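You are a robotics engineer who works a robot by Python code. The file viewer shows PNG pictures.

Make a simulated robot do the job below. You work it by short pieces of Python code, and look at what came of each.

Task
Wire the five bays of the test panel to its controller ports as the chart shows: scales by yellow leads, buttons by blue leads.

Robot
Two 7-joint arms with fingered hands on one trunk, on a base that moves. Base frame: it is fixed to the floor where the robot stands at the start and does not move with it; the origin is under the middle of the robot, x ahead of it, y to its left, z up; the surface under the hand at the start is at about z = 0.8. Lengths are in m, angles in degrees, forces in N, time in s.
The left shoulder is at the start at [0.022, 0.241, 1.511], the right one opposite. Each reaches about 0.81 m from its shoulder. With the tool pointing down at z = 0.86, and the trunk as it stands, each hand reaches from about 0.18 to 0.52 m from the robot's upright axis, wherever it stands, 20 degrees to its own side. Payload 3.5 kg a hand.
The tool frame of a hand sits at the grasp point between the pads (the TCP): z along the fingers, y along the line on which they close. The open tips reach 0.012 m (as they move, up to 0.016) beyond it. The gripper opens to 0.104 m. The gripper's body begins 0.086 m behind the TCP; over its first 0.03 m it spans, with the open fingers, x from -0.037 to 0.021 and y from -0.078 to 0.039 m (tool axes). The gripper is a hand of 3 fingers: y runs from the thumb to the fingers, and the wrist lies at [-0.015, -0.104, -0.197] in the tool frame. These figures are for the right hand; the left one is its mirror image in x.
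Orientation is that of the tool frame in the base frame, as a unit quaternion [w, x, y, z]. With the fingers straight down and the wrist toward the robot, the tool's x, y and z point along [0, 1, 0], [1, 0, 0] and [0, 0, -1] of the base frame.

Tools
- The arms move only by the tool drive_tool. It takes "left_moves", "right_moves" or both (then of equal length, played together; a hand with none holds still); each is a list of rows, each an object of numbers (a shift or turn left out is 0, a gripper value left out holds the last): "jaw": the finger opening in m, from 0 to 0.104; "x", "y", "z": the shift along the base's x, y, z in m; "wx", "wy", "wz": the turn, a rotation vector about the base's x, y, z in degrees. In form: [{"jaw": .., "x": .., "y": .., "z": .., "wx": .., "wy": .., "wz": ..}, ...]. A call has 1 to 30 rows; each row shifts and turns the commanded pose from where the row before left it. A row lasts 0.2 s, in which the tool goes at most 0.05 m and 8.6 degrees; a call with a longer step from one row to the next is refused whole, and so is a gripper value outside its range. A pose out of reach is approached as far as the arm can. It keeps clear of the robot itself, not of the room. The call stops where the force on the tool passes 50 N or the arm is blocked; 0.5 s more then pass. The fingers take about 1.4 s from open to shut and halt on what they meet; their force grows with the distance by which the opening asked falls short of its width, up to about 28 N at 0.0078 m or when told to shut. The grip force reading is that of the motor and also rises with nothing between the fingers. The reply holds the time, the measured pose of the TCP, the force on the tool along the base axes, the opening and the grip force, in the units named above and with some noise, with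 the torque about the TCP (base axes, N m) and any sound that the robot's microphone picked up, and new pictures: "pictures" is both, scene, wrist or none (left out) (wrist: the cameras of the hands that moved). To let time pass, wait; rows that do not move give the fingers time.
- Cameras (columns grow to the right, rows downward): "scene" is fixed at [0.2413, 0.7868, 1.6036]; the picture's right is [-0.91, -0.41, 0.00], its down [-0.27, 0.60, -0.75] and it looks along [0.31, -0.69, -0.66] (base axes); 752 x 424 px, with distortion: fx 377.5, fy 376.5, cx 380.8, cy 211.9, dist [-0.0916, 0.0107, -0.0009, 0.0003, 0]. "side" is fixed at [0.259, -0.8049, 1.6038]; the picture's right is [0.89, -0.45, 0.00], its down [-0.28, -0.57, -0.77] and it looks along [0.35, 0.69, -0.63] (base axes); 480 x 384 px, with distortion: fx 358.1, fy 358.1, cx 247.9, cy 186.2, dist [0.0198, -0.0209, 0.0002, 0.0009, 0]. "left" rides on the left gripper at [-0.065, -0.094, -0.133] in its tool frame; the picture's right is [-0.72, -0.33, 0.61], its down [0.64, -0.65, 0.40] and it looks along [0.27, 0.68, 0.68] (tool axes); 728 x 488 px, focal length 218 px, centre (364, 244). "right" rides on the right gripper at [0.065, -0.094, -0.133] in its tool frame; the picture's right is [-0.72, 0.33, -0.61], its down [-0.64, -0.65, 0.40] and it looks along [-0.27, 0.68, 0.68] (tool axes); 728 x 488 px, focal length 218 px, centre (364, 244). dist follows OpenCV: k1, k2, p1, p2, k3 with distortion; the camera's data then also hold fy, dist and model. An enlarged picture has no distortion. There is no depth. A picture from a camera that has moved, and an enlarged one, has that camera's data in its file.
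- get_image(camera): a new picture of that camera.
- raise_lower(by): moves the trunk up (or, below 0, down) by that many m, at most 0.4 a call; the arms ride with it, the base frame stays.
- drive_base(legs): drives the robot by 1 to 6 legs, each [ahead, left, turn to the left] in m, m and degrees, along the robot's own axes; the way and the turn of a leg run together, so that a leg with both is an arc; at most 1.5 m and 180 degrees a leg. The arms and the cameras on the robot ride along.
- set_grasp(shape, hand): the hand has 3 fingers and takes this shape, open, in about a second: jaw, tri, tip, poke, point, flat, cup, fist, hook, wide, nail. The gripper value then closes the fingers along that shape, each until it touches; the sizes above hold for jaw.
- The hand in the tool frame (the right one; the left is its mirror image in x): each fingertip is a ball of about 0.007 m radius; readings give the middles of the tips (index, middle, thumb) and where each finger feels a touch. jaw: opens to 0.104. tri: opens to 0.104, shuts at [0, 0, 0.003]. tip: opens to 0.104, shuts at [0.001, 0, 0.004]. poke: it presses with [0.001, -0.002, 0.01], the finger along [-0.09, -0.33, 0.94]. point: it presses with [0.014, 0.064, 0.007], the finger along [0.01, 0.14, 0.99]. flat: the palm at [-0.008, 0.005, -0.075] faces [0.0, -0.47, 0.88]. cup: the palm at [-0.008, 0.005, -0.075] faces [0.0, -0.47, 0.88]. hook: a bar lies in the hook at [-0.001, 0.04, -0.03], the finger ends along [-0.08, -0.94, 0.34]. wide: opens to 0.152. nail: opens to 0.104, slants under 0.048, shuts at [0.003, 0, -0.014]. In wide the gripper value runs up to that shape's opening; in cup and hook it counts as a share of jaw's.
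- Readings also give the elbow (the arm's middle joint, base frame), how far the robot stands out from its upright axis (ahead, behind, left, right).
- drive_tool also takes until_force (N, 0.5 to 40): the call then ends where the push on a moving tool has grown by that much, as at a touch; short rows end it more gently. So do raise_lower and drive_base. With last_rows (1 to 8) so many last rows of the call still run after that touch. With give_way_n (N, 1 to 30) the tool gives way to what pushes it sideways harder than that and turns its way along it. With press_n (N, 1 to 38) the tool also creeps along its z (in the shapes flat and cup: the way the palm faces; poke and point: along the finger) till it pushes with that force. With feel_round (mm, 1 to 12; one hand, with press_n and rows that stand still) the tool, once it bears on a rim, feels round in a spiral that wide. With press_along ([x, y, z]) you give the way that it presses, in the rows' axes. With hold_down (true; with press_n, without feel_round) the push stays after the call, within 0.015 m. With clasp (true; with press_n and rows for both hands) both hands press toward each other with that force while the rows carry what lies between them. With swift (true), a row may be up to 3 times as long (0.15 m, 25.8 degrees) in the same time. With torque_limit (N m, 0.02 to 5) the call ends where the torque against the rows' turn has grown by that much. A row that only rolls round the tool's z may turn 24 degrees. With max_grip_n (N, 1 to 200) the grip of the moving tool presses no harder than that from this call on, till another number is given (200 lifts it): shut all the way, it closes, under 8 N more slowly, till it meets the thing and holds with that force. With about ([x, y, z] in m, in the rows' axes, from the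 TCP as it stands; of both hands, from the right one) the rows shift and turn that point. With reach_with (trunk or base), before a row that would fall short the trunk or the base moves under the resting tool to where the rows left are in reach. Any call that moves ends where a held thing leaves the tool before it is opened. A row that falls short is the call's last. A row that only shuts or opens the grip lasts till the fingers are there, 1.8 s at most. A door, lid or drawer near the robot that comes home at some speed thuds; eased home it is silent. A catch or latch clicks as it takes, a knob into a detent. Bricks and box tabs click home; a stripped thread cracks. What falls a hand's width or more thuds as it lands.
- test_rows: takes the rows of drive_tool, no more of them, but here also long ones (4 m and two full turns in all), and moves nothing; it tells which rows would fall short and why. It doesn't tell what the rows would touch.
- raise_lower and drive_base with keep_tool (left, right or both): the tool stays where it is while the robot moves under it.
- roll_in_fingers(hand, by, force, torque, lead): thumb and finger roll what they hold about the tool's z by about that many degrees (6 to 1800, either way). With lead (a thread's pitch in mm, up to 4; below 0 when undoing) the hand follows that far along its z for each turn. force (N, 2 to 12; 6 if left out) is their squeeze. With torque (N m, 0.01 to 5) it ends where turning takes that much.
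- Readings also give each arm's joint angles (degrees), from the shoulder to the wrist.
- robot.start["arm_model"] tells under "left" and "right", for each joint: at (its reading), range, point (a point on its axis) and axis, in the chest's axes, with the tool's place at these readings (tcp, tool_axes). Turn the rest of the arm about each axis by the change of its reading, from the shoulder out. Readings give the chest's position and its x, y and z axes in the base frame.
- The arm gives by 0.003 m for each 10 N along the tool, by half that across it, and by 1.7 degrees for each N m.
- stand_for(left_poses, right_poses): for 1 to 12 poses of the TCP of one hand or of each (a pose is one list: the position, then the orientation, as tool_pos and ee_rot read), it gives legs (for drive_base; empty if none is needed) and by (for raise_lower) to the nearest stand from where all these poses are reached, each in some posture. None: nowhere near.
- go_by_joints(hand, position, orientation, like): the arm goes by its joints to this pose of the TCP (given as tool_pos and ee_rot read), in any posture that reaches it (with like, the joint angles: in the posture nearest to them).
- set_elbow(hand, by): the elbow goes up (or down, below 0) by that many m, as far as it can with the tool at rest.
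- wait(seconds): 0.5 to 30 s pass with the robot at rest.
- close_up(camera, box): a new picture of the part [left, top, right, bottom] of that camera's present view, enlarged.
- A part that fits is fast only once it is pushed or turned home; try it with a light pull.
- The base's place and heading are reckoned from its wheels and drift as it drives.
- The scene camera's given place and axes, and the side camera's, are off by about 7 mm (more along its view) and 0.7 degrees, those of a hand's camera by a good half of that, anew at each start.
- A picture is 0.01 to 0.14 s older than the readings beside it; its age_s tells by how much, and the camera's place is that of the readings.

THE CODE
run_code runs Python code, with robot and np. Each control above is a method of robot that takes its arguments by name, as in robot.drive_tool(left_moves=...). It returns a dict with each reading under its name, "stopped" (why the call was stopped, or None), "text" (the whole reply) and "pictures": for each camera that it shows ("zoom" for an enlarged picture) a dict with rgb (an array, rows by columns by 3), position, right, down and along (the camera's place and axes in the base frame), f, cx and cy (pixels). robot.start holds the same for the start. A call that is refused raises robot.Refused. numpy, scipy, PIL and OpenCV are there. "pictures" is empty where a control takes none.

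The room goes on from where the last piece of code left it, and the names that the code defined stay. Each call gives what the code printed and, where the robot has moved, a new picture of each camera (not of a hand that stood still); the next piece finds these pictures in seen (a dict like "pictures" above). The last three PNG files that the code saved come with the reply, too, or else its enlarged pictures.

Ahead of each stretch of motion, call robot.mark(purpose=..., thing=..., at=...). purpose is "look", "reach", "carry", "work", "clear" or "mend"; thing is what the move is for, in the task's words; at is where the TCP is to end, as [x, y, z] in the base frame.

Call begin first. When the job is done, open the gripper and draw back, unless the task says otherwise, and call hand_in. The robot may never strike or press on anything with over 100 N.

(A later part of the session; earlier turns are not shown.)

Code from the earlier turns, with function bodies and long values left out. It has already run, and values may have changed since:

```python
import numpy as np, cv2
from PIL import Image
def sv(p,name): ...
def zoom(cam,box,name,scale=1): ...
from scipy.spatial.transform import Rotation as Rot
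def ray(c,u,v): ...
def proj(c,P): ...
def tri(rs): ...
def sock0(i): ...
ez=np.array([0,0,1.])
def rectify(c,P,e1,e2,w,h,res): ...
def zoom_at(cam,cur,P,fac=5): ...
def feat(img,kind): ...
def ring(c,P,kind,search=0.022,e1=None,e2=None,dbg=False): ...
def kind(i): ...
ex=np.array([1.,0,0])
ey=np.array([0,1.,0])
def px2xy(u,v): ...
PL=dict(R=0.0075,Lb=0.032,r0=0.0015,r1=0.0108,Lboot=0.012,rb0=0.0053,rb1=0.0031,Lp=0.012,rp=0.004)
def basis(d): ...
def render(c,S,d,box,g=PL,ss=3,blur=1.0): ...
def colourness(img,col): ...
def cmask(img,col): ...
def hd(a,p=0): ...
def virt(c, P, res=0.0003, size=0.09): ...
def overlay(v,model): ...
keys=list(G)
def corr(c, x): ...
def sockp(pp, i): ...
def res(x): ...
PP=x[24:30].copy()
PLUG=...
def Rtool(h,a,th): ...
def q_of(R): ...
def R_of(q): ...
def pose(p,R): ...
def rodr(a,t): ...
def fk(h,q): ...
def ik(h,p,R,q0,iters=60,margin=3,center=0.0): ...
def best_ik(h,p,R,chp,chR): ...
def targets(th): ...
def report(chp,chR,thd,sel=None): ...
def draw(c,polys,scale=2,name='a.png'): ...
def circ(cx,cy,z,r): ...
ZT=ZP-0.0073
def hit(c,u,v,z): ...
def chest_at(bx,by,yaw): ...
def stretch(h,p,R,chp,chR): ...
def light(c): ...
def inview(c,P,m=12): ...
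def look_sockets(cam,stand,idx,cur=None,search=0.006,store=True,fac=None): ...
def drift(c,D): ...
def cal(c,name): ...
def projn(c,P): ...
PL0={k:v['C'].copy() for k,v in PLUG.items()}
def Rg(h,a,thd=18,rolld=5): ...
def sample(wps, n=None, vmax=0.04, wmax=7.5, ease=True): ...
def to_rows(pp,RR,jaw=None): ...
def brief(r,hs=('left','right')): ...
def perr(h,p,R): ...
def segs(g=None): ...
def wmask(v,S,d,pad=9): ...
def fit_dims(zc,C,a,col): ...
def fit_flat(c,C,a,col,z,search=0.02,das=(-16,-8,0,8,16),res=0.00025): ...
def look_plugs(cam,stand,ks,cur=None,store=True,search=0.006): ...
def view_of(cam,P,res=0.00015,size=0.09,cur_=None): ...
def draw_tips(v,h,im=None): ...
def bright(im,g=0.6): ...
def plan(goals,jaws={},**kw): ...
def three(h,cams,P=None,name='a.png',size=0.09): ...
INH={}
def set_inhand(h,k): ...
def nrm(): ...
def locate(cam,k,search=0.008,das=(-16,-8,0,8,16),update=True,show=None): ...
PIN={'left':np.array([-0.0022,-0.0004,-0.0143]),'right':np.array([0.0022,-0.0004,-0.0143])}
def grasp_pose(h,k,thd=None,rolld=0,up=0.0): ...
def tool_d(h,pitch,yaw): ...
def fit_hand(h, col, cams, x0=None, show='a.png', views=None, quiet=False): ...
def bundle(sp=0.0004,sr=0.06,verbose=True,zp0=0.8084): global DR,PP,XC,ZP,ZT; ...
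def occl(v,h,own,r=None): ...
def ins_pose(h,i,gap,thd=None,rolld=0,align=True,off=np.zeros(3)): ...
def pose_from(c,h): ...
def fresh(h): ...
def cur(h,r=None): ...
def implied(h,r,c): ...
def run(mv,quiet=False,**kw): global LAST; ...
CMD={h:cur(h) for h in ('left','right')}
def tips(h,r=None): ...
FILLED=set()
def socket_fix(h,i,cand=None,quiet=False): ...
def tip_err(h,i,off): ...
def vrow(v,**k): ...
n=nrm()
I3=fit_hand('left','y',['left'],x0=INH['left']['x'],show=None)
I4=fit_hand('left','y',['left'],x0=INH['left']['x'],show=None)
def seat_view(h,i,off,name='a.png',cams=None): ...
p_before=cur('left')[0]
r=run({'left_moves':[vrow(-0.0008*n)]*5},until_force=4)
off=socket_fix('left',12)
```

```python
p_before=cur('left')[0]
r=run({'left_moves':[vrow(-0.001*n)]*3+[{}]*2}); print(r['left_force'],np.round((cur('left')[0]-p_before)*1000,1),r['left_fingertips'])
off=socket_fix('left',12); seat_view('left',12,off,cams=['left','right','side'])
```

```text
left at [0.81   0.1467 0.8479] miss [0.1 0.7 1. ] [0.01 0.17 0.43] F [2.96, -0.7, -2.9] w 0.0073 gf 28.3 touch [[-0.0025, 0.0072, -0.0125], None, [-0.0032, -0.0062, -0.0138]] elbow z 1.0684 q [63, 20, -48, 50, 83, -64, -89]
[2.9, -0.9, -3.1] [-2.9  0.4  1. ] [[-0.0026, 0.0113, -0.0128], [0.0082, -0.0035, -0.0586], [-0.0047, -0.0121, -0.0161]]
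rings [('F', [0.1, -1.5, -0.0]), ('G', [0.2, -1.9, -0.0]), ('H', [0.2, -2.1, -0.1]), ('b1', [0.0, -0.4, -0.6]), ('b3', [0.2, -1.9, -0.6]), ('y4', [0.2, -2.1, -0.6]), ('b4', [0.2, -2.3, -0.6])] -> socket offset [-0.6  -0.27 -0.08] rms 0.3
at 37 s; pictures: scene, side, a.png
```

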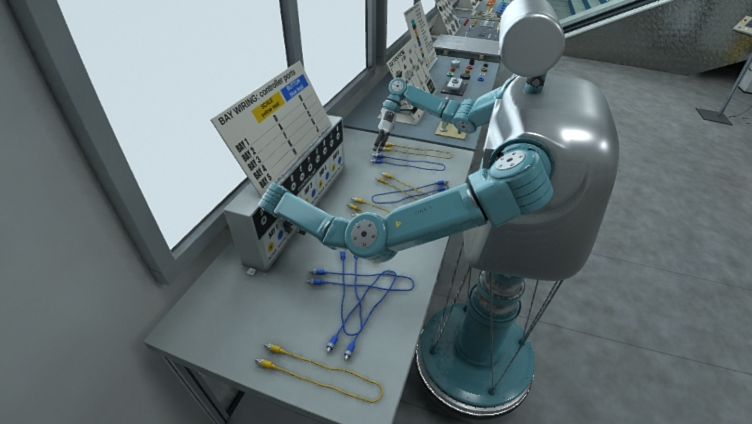

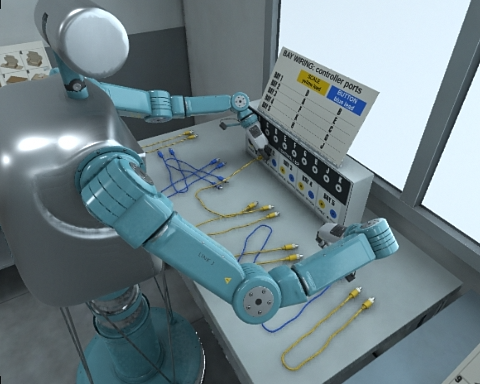

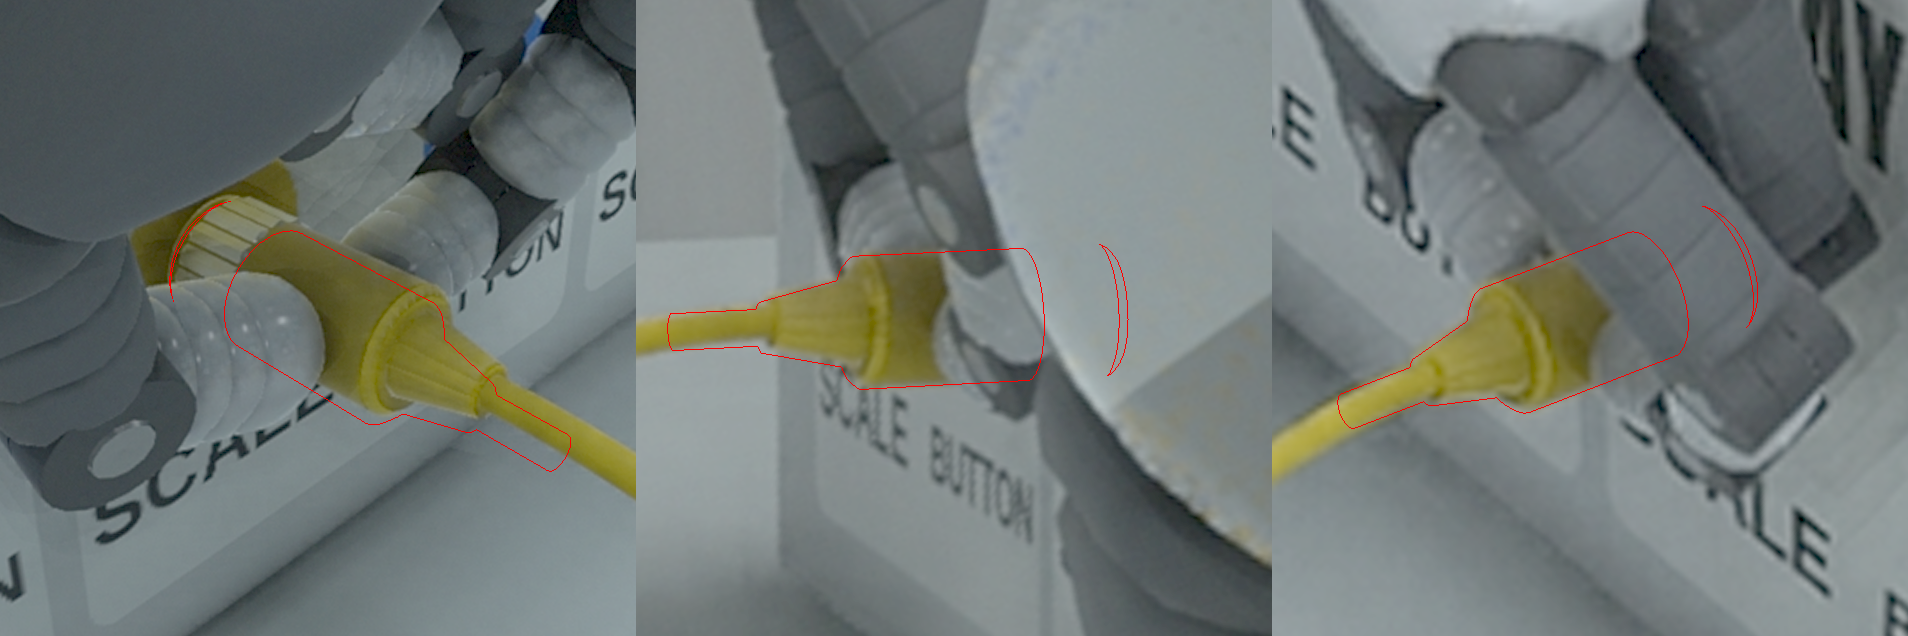

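```python
THD=26; SG=0.0035
FILLED.add(12)
for k in keys:
    if k not in('5a',): PLUG[k]['C']=PL0[k].copy()
robot.mark(purpose='clear',thing='yellow plug in bay 2 scale',at=(cur('left')[0]-0.03*n+0.03*ez).tolist())
r=run({'left_moves':[dict(jaw=0.022)]})
p,R=CMD['left']; g=grasp_pose('left','2a',up=0.04)
w1=(p-0.008*n+0.014*ez,R); w2=(p-0.04*n+0.04*ez,R)
robot.mark(purpose='reach',thing='blue lead for bay 2 button',at=grasp_pose('left','2a')[0].tolist())
r=run(plan({'left':[w1,w2,g]},vmax=0.028))
def top(cams=('scene','side'),C=(0.63,0.03),w=1.2,h=0.5,res=0.0008,name='t.png',fac=None):
    ims=[]
    for cam in cams:
        c=robot.get_image(camera=cam)['pictures'][cam]; cc=cal(c,cam); Cc=np.array([C[0],C[1],ZT+0.004])
        if cam in('scene','side'):
            # mosaic of enlarged tiles
            acc=None
            for dy in np.linspace(-w/2,w/2,4)[:-1]+w/6:
                P=Cc+dy*ey; pts=proj(cc,[P+a*ex*h/2+b*ey*w/6 for a in(-1,1) for b in(-1,1)]); H,W=c['rgb'].shape[:2]
                box=[max(0,pts[:,0].min()-3),max(0,pts[:,1].min()-3),min(W,pts[:,0].max()+3),min(H,pts[:,1].max()+3)]
                z=cal(robot.close_up(camera=cam,box=[int(b) for b in box])['pictures']['zoom'],cam)
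                t=rectify(z,P,-ey,-ex,w/3+1e-9,h+1e-9,res); acc=t if acc is None else np.hstack([t,acc])
            ims.append(acc)
        else: ims.append(rectify(cc,Cc,-ey,-ex,w+1e-9,h+1e-9,res))
    m=min(i.shape[1] for i in ims); Image.fromarray(bright(np.vstack([i[:,:m] for i in ims]),0.8)).save(name)
top()
seat_view('left',12,np.zeros(3),cams=['side','scene'])
```

```text
left at [0.8099 0.1468 0.8478] miss [-0.   0.1 -0.1] [ 0.03 -0.03  0.  ] F [-0.02, 0.2, -0.05] w 0.0225 gf 0.1 touch None elbow z 1.0677 q [63, 20, -48, 49, 83, -64, -89]
left at [0.6661 0.2715 0.8369] miss [-0.2  0.   0.4] [ 0.03 -0.08  0.19] F [-0.6, 0.2, -0.9] w 0.0225 gf 0.1 touch None elbow z 1.0645 q [30, 59, -40, 102, 73, -41, -59]
at 41 s; pictures: scene, left, side, t.png, a.png
```

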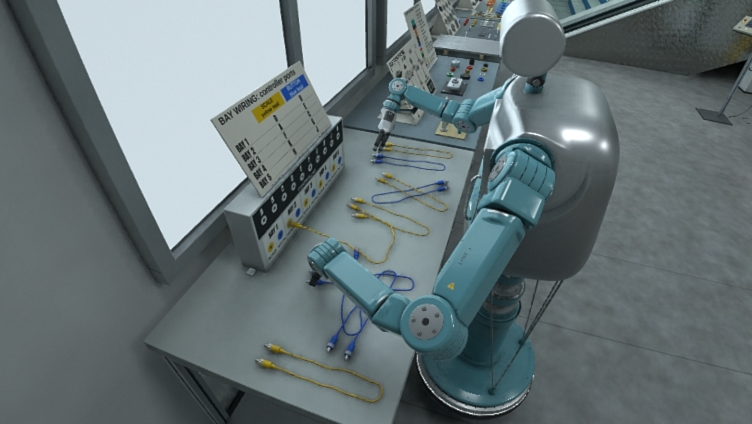

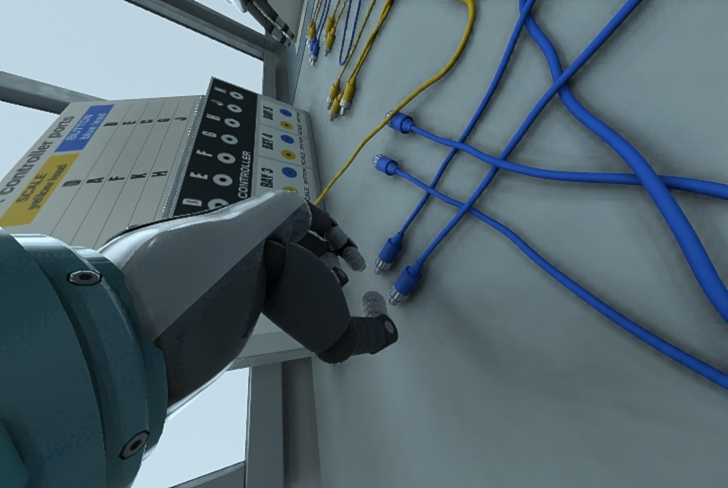

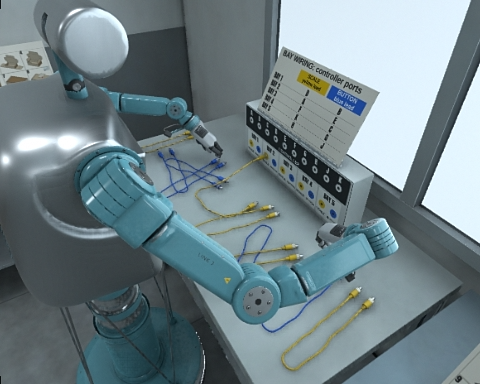

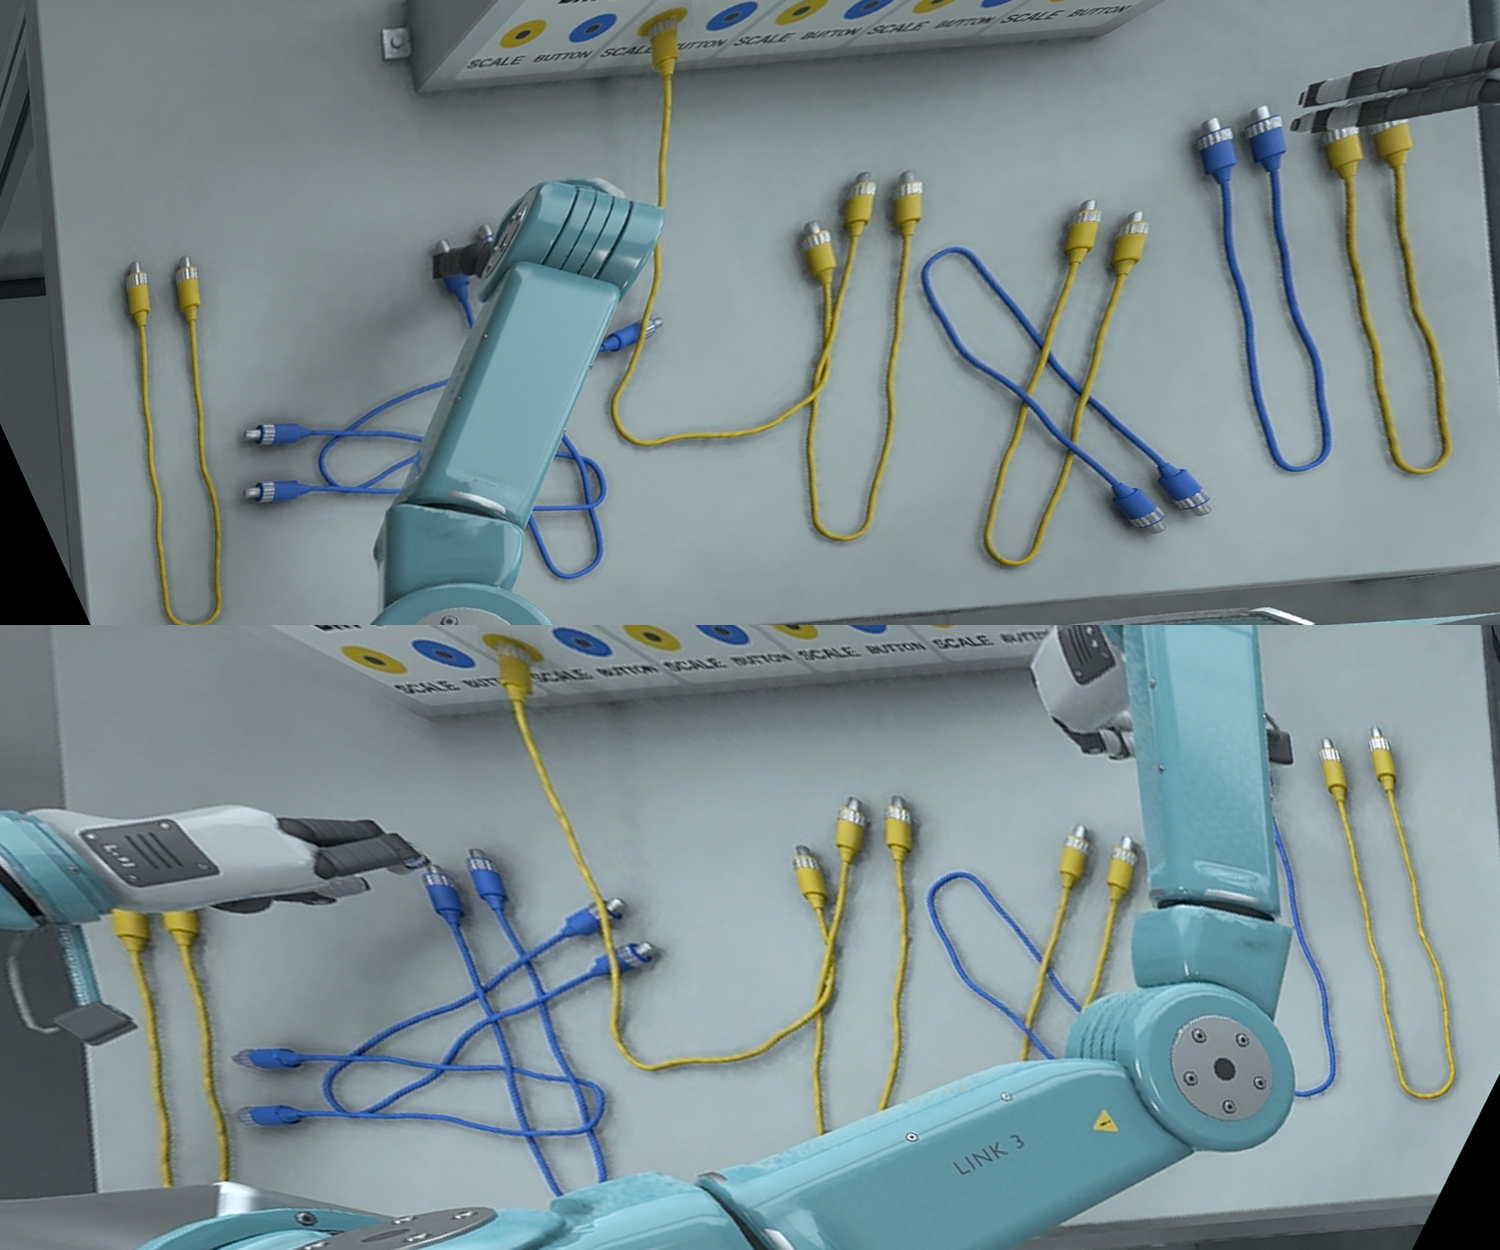

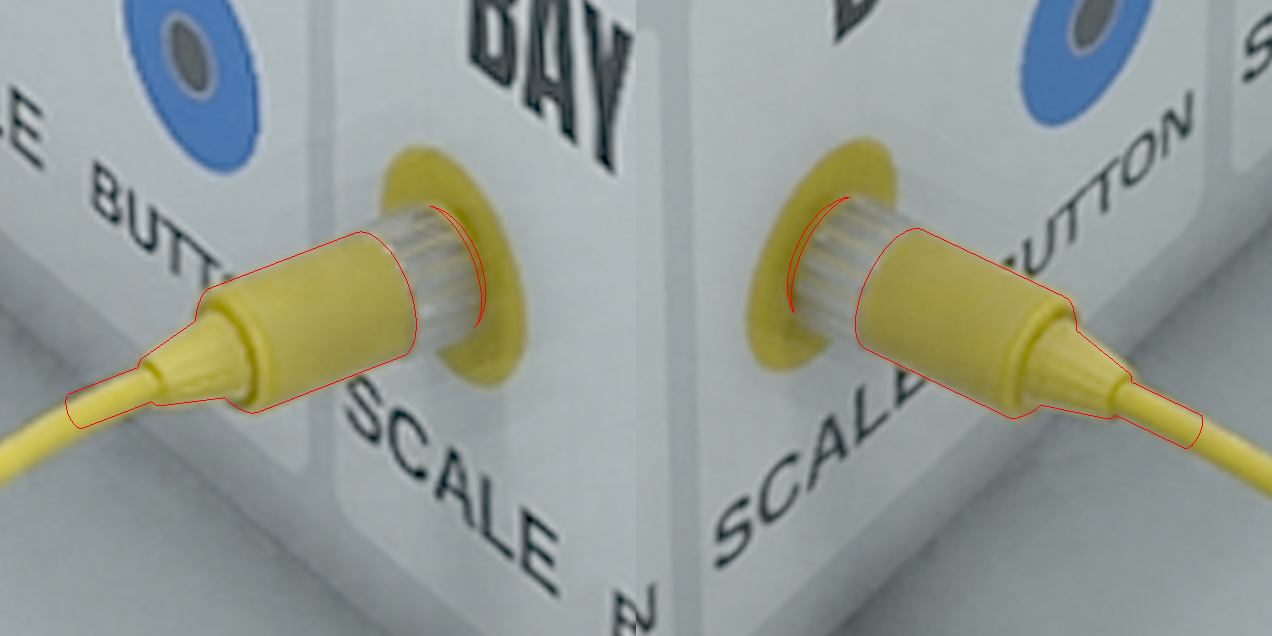

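```python
def side_of(h,a):  # unit vector toward the thumb
    l=np.cross(ez,hd(a)); return l if h=='left' else -l
def pick(h,k,nb=None,thd=None,extra=0.0,rolld=0,pre=None):
    P=PLUG[k]; g0,R=grasp_pose(h,k,thd,rolld); t=side_of(h,P['a']); u=0
    if nb:
        D=-(PLUG[nb]['C']-P['C'])@t; u=max(0,0.048-D)+extra; print('twin at',round(D*1000,1),'shift',round(u*1000,1))
    wp=(pre or [])+[(g0+0.022*ez,R)]
    if u>0.0005:
        for s in (0,0.45,0.8,1.0):
            uu=s*u; hh=np.sqrt(max(0,0.0150**2-(D-0.034+uu)**2))-0.0063
            wp.append((g0+uu*t+max(hh+0.0012,0.002)*ez,R))
        rows=to_rows(*sample([CMD[h]]+wp[:-3],vmax=0.018))
        for a,b in zip(wp[-4:-1],wp[-3:]): rows.append(vrow(b[0]-a[0]))
        mv={h+'_moves':rows}
    else: mv=plan({h:wp+[(g0+0.002*ez,R)]},vmax=0.016)
    r=run(mv)
    if abs(r[h+'_force'][2])>5: print('FORCE on the way down'); return False
    r=run({h+'_moves':[{},{},dict(jaw=0.0)]},max_grip_n=6,press_n=3,press_along=[0,0,-1])
    tz=tips(h)[[0,2],2]-ZT; print('tips over table',np.round(tz*1000,1))
    return 0.008<r[h+'_grip_width']<0.0155 and tz.max()<0.0095
f,im=locate('left','2a'); f2,im2=locate('left','2b')
Image.fromarray(np.hstack([im,im2])).save('b.png')
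robot.mark(purpose='reach',thing='blue lead for bay 2 button',at=grasp_pose('left','2a')[0].tolist())
ok=pick('left','2a','2b'); print(ok)
I=fit_hand('left','b',['left'],x0=[18.5,0,0,THD,0])
```

```text
2a left C [0.6619 0.2695 0.8084] moved [ 0.2 -0.6] a 22.3 err 0.07
2b left C [0.6737 0.2361 0.8084] moved [-0.3 -0. ] a 20.5 err 0.08
twin at 35.4 shift 12.6
left at [0.6622 0.2838 0.7991] miss [0.6 1.1 0.5] [ 0.06 -0.1  -0.16] F [0.4, -0.2, -0.4] w 0.0219 gf 0.1 touch None elbow z 1.0525 q [27, 58, -41, 97, 75, -36, -64]
left at [0.6633 0.2824 0.7951] miss [ 1.1 -1.4 -3.9] [-0.11 -0.07 -0.04] F [-0.01, 0.24, 1.79] w 0.0105 gf 5.8 touch [[-0.0054, 0.0068, -0.0117], None, [-0.0022, -0.0078, -0.0137]] elbow z 1.0527 q [27, 57, -41, 97, 74, -36, -64]
tips over table [6.  6.4]
True
in hand left ['left'] [16.59  0.5   1.   25.03 -5.35] sd [0.24 0.21 0.17 0.55 0.65] err [0.176] tip [23.1 -3.5 -3.6]
at 45 s; pictures: scene, left, side, b.png, a.png
```

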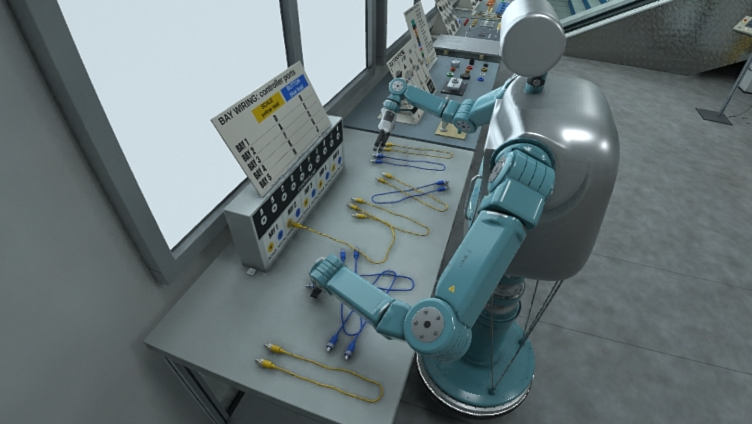

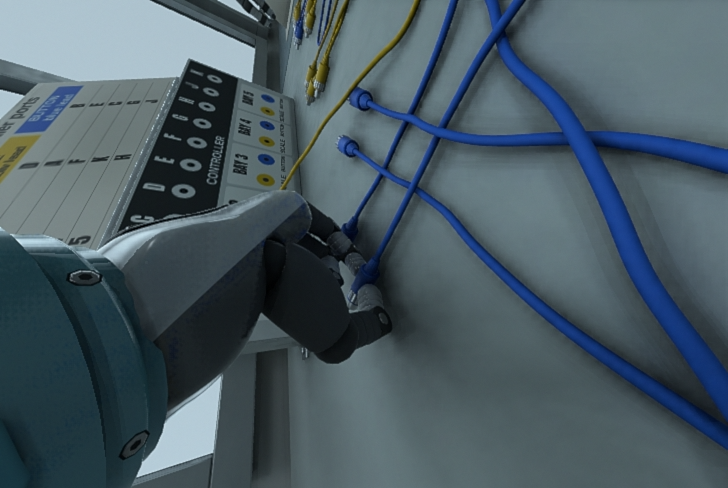

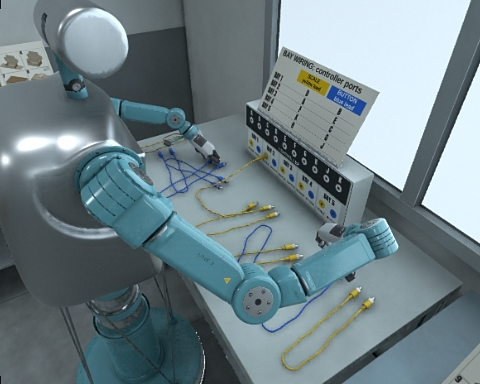

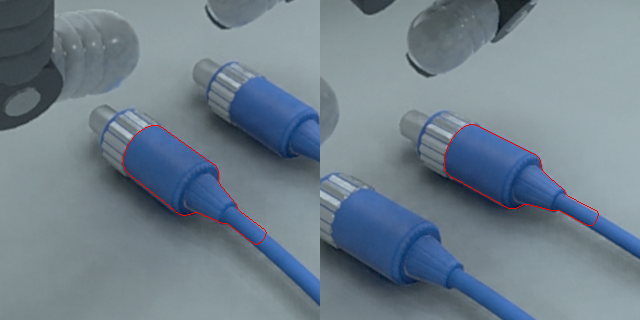

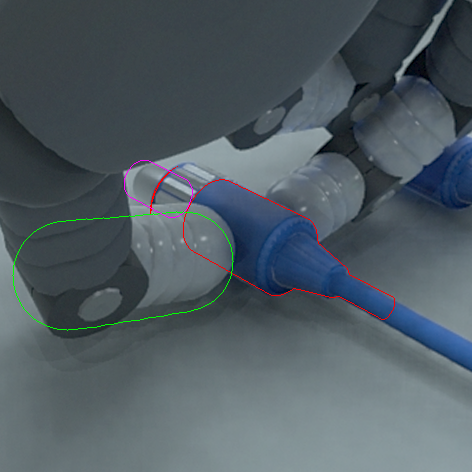

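```python
def cmask(img,col):
    F=colourness(img,col)
    lo,hi=(0.15,0.45) if col=='y' else (0.20,0.40)
    return np.clip((F-lo)/(hi-lo),0,1)
def plug_at(h,C,a,thd=None,pitch=0):
    # the hand's pose with the held plug's pinch point at C, heading a
    R=Rg(h,a,thd or THD,0); return np.array(C,float)-R@PIN[h],R
def carry(h,i,via,I,gap=0.012,vmax=0.028,grip=12,what=''):
    INH[h]=I; g=ins_pose(h,i,gap); p0,R0=CMD[h]
    robot.mark(purpose='carry',thing=what,at=g[0].tolist())
    wp=list(via)+[(g[0]-0.022*nrm()+0.002*ez,g[1]),g]
    rows=[dict(z=0.005)]+to_rows(*sample([(p0+0.005*ez,R0)]+wp,vmax=vmax))
    t=robot.test_rows(**{h+'_moves':rows})['text']
    if 'every row is in reach' not in t: print(t); return None
    return run({h+'_moves':rows},max_grip_n=grip)
def measure(h,i,cams=None,show='a.png'):
    I=fit_hand(h,INH[h]['col'],cams or [h],x0=INH[h]['x'],show=show); INH[h]=I
    off=socket_fix(h,i); print(tip_err(h,i,off)); return off
p0,R0=CMD['left']
via=[(p0+np.array([0.008,0,0.03]),R0),plug_at('left',[0.715,0.20,0.892],np.radians(12)),plug_at('left',[0.745,0.11,0.89],np.radians(6))]
r=carry('left',13,via,I,what='blue lead to bay 2 button socket')
off=measure('left',13,['left','right'])
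Image.fromarray((np.clip(colourness(INH['left']['V'][0]['rgb'],'b'),0,1)*255).astype(np.uint8)).save('b.png')
```

```text
left at [0.7922 0.0931 0.8464] miss [-0.3  1.1 -1.3] [0.14 0.13 0.04] F [-0.1, 0.6, -0.2] w 0.0083 gf 5.6 touch [[-0.0029, 0.0057, -0.0115], None, [-0.0034, -0.0093, -0.0131]] elbow z 1.0426 q [57, 21, -50, 65, 77, -58, -82]
in hand left ['left', 'right'] [17.41  0.25 -0.92 20.76 -4.3   1.18  0.38] sd [0.21 0.18 0.19 0.39 0.46] err [0.149, 0.168] tip [24.  -3.2 -3.4]
rings [('H', [-0.1, 1.0, 0.0]), ('J', [-0.1, 1.2, -0.0]), ('y5', [-0.1, 1.5, 0.1])] -> socket offset [0.08 0.68 0.11] rms 0.37
{'gap': np.float64(11.5), 'left': np.float64(0.0), 'up': np.float64(-1.3), 'yaw': np.float64(-1.0), 'pitch': np.float64(4.1)}
at 48 s; pictures: scene, left, side, a.png, b.png
```

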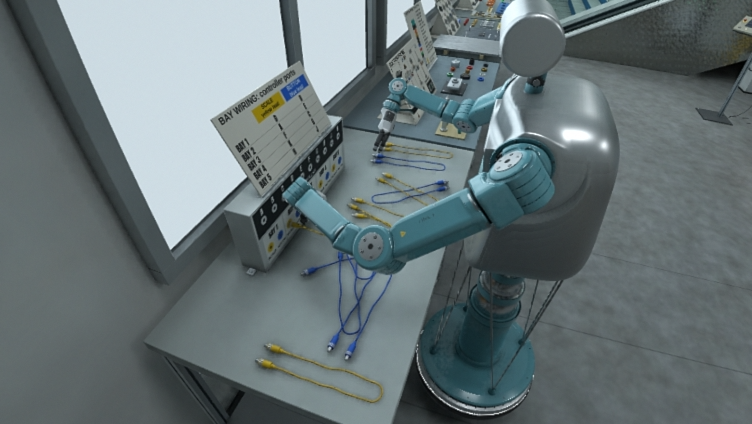

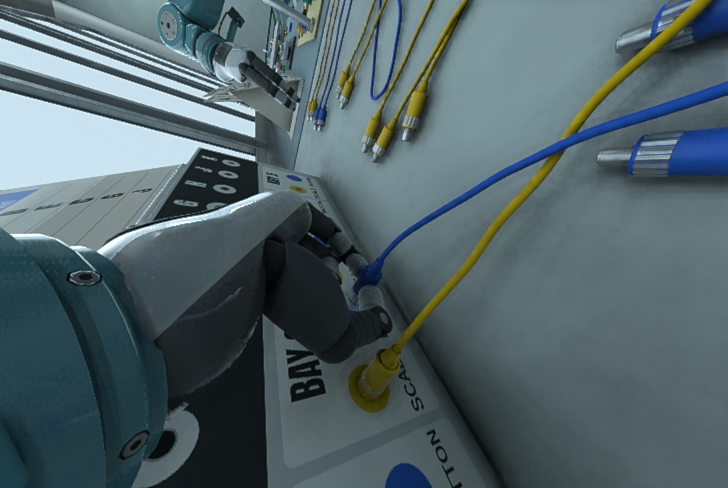

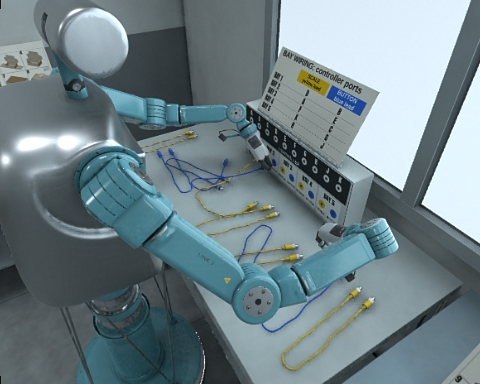

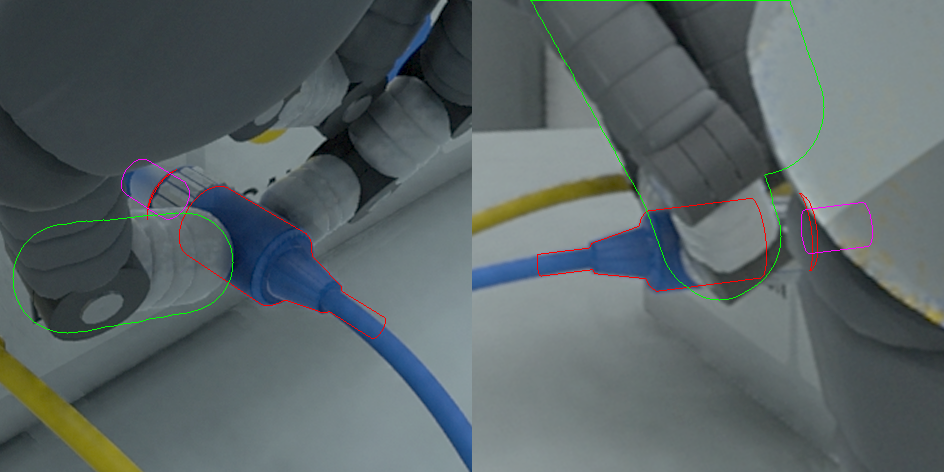

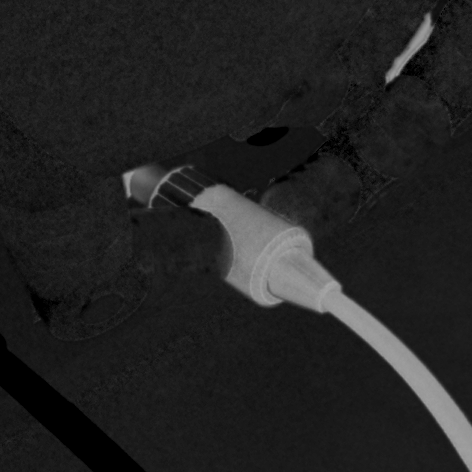

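```python
def insert(h,i,off,what,keep=0.35,press=20):
    n=nrm(); I=INH[h]; p,R=CMD[h]
    # turn the plug most of the way onto the socket's axis
    d=R@I['d']; w=np.cross(d,n); l=np.cross(ez,n); wl=w@l
    if wl>0: w=w-l*min(keep*wl,np.radians(2.0))
    R2=Rot.from_rotvec(w).as_matrix()@R; tip=I['S']+PL['Lp']*I['d']; S=sockp(PP,i)+off
    g=(S-0.004*n-R2@tip,R2)
    robot.mark(purpose='work',thing=what,at=(g[0]+0.015*n).tolist())
    rows=to_rows(*sample([(p,R),g],vmax=0.004,wmax=2.5,ease=False))+[vrow(0.002*n)]*8
    r=run({h+'_moves':rows},until_force=6,max_grip_n=28); e=tip_err(h,i,off); print(e)
    if e['gap']>-4.5: print('NOT IN THE HOLE'); return False
    return press_home(h,i,off,press)
def press_home(h,i,off,press=20):
    n=nrm()
    r=run({h+'_moves':[{}]*7},press_n=press,press_along=n.tolist()); print(r[h+'_force'],r[h+'_ft_torque'],tip_err(h,i,off))
    if 'snap' not in r['text']: print('NO SNAP'); return False
    r=run({h+'_moves':[vrow(-0.0014*n)]*3+[{}]*2}); F=np.array(r[h+'_mean force'])@n; print('pull',round(F,1))
    if F>1.2: FILLED.add(i)
    return F>1.2
ok=insert('left',13,off,'push the blue plug into bay 2 button'); print(ok)
off=socket_fix('left',13); seat_view('left',13,off,cams=['left','side'])
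```

```text
left at [0.8107 0.0932 0.8481] miss [-4.4 -1.4 -0.5] [-0.13 -0.06 -0.06] F [-1.5, 0.6, -1.4] w 0.007 gf 28.4 touch [[-0.0012, 0.005, -0.0095], None, [-0.0019, -0.0092, -0.0097]] elbow z 1.0549 q [61, 17, -49, 55, 79, -60, -85]
  > stopped in row 10 (left hand): the force on the tool changed by as much as was asked; the commanded pose now lies on the row's line, as far along as the tool got
{'gap': np.float64(-7.5), 'left': np.float64(-1.0), 'up': np.float64(-0.5), 'yaw': np.float64(-0.1), 'pitch': np.float64(1.5)}
left at [0.8182 0.0921 0.8484] miss [ 7.5 -1.2  0.3] [ 0.02  0.4  -0.36] F [-12.15, -0.29, -0.73] w 0.0074 gf 28.2 touch [[-0.0022, 0.0048, -0.0113], None, [-0.0041, -0.0087, -0.0116]] elbow z 1.0618 q [63, 15, -49, 49, 80, -61, -88]
  > heard: snap
[-16.4, 0.0, -0.8] [0.04, -0.13, -0.05] {'gap': np.float64(-15.0), 'left': np.float64(-2.9), 'up': np.float64(-0.3), 'yaw': np.float64(-0.4), 'pitch': np.float64(1.1)}
left at [0.8183 0.0937 0.8478] miss [ 4.2  2.  -0.6] [ 0.   -0.22  0.21] F [-6.8, -0.93, -0.78] w 0.0074 gf 28.6 touch [[-0.0017, 0.0042, -0.011], None, [-0.0045, -0.0088, -0.0125]] elbow z 1.0608 q [62, 15, -49, 50, 79, -60, -88]
pull -6.9
False
rings [('G', [-0.2, 2.1, -0.5]), ('H', [-0.2, 2.7, -0.5]), ('J', [-0.3, 3.5, -0.5]), ('b4', [-0.3, 3.0, 0.3]), ('y5', [-0.3, 3.7, 0.4])] -> socket offset [ 0.61  0.45 -0.3 ] rms 0.38
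at 54 s; pictures: scene, left, side, a.png
```

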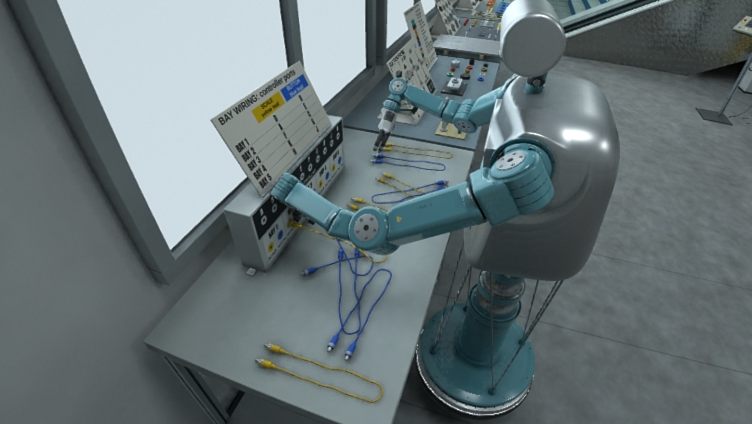

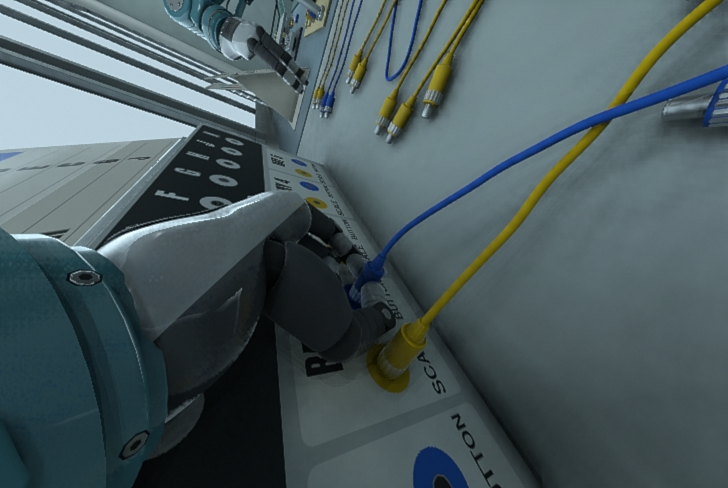

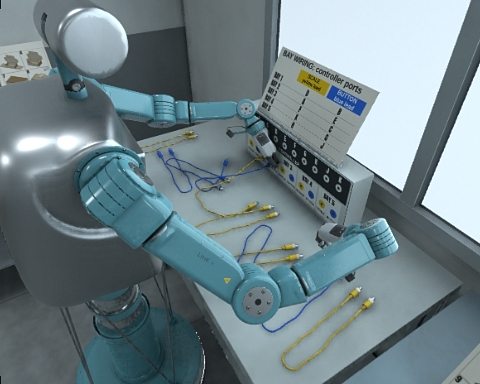

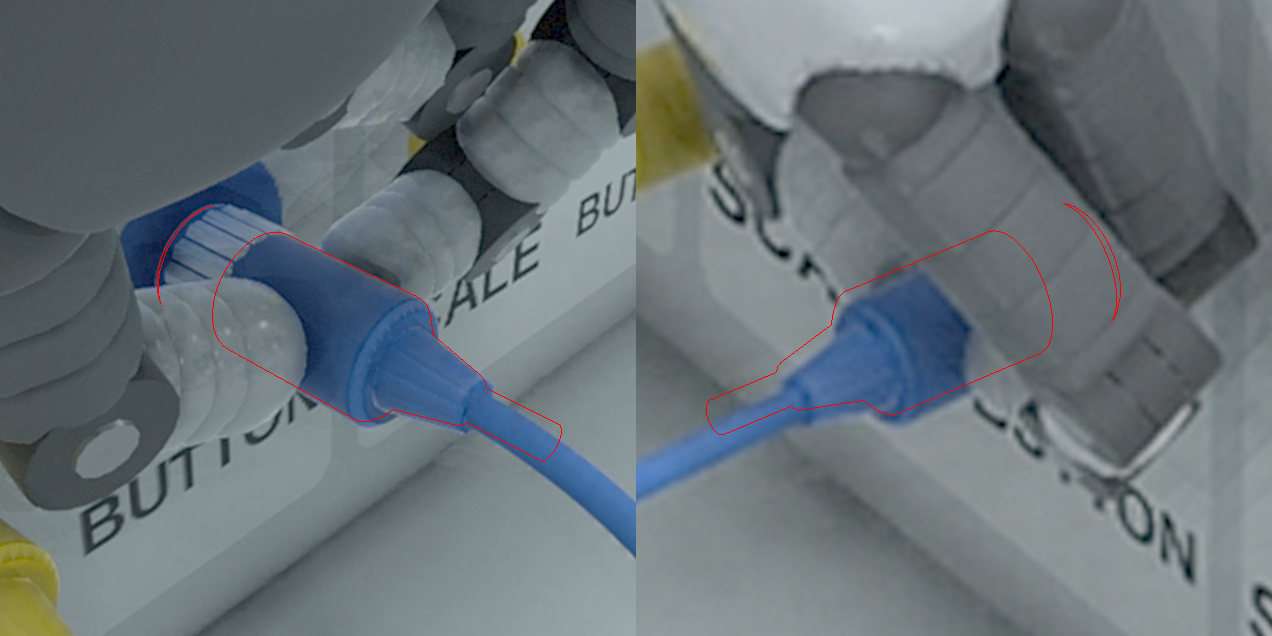

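```python
def pull(h,F0,target=3.0):
    n=nrm(); dist=(target-F0)/2200; m=max(2,int(np.ceil(dist/0.003)))
    r=run({h+'_moves':[vrow(-dist/m*n)]*m+[{}]*2}); F=np.array(r[h+'_mean force'])@n; print('pull',round(F,1)); return F
def press_home(h,i,off,press=20):
    n=nrm()
    r=run({h+'_moves':[{}]*7},press_n=press,press_along=n.tolist(),max_grip_n=25); print(r[h+'_force'],r[h+'_ft_torque'],tip_err(h,i,off))
    if 'snap' not in r['text']: print('NO SNAP'); return False
    F=pull(h,np.array(r[h+'_force'])@n)
    if F>1.2: FILLED.add(i)
    return F>1.2
F=pull('left',-6.9)
if F>1.2: FILLED.add(13)
top(C=(0.63,0.15),w=0.8,res=0.0006)
```

```text
left at [0.8177 0.0931 0.8488] miss [ 3.9 -0.2  0.9] [ 0.01 -0.14  0.06] F [1.7, -1.77, -2.43] w 0.0065 gf 28.4 touch [[-0.0021, 0.0055, -0.0101], None, [-0.0037, -0.0073, -0.0114]] elbow z 1.0602 q [62, 16, -49, 52, 79, -60, -87]
pull 1.5
at 55 s; pictures: scene, side, t.png
```

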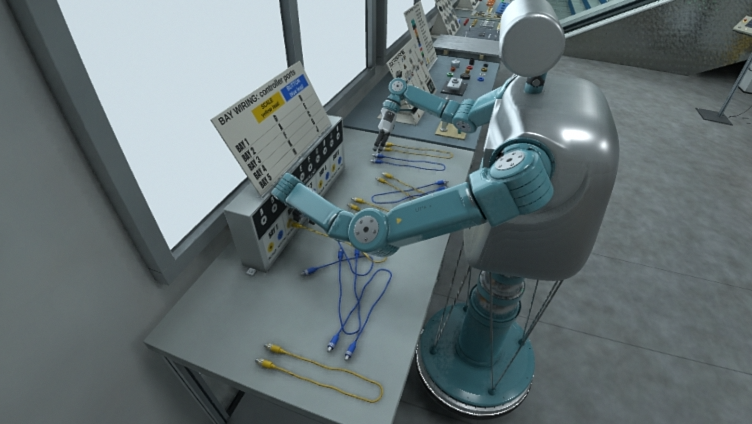

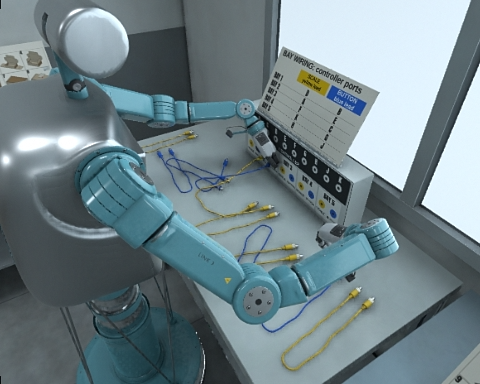

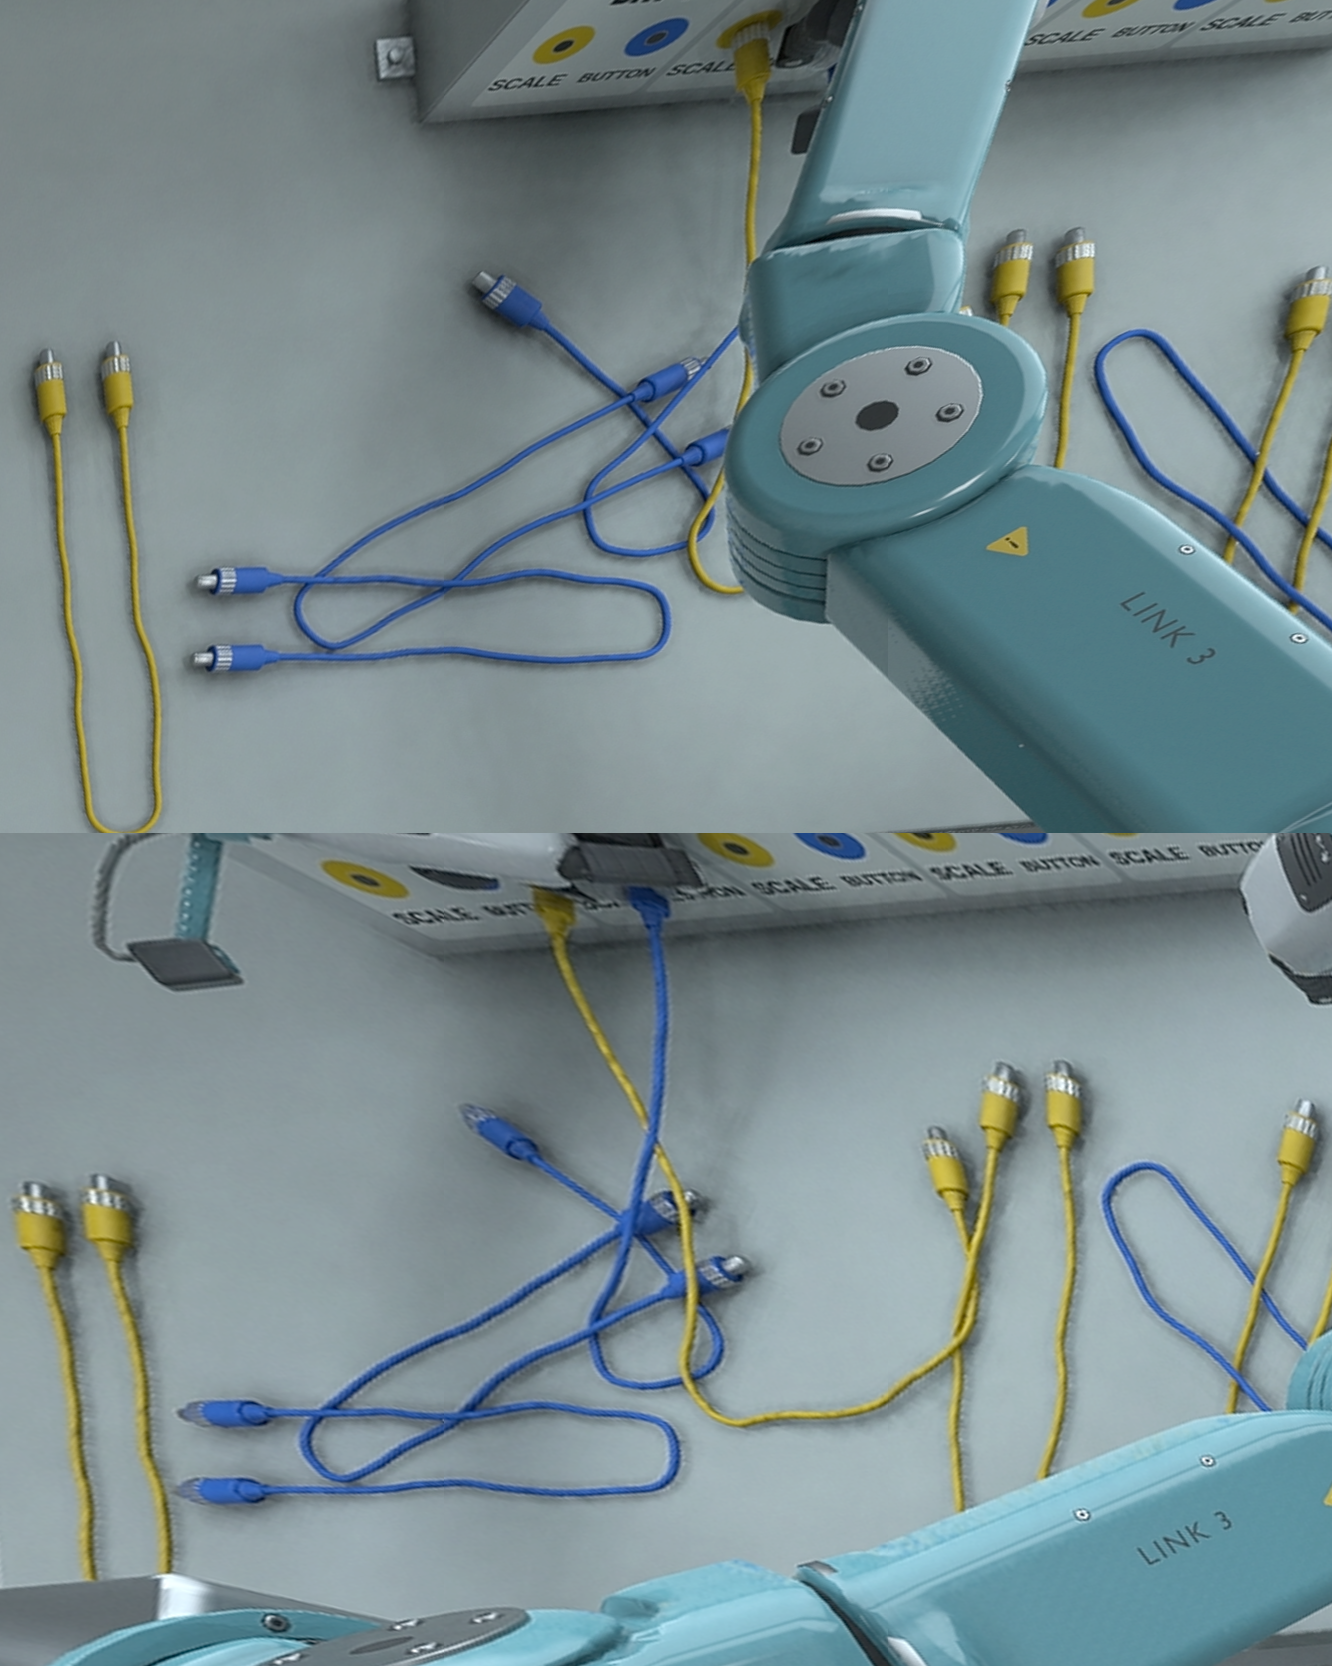

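```python
def release(h,what,jaw=0.021):
    n=nrm(); robot.mark(purpose='clear',thing=what,at=(cur(h)[0]-0.035*n+0.04*ez).tolist())
    run({h+'_moves':[dict(jaw=jaw)]},quiet=True); p,R=CMD[h]
    return [(p-0.008*n+0.014*ez,R),(p-0.035*n+0.04*ez,R)]
def go(h,wp,vmax=0.03,**kw):
    mv=plan({h:wp},vmax=vmax); t=robot.test_rows(**mv)['text']
    if 'every row is in reach' not in t: print(t); return None
    return run(mv,**kw)
PLUG['3a']['C'][:2]=[0.64,0.152]
wp=release('left','blue plug in bay 2 button')
g=grasp_pose('left','3a',up=0.075)
robot.mark(purpose='reach',thing='blue lead for bay 3 button',at=grasp_pose('left','3a')[0].tolist())
r=go('left',wp+[g])
vs=three('left',['left','right','side'],P=np.array([0.63,0.14,0.815]),size=0.17)
```

```text
left at [0.6416 0.1484 0.8729] miss [-0.4  0.7  1.4] [-0.11  0.   -0.18] F [-0.5, -0.8, 0.4] w 0.022 gf 0.0 touch None elbow z 1.0543 q [55, 34, -49, 77, 99, -97, -130]
at 59 s; pictures: scene, left, side, a.png
```

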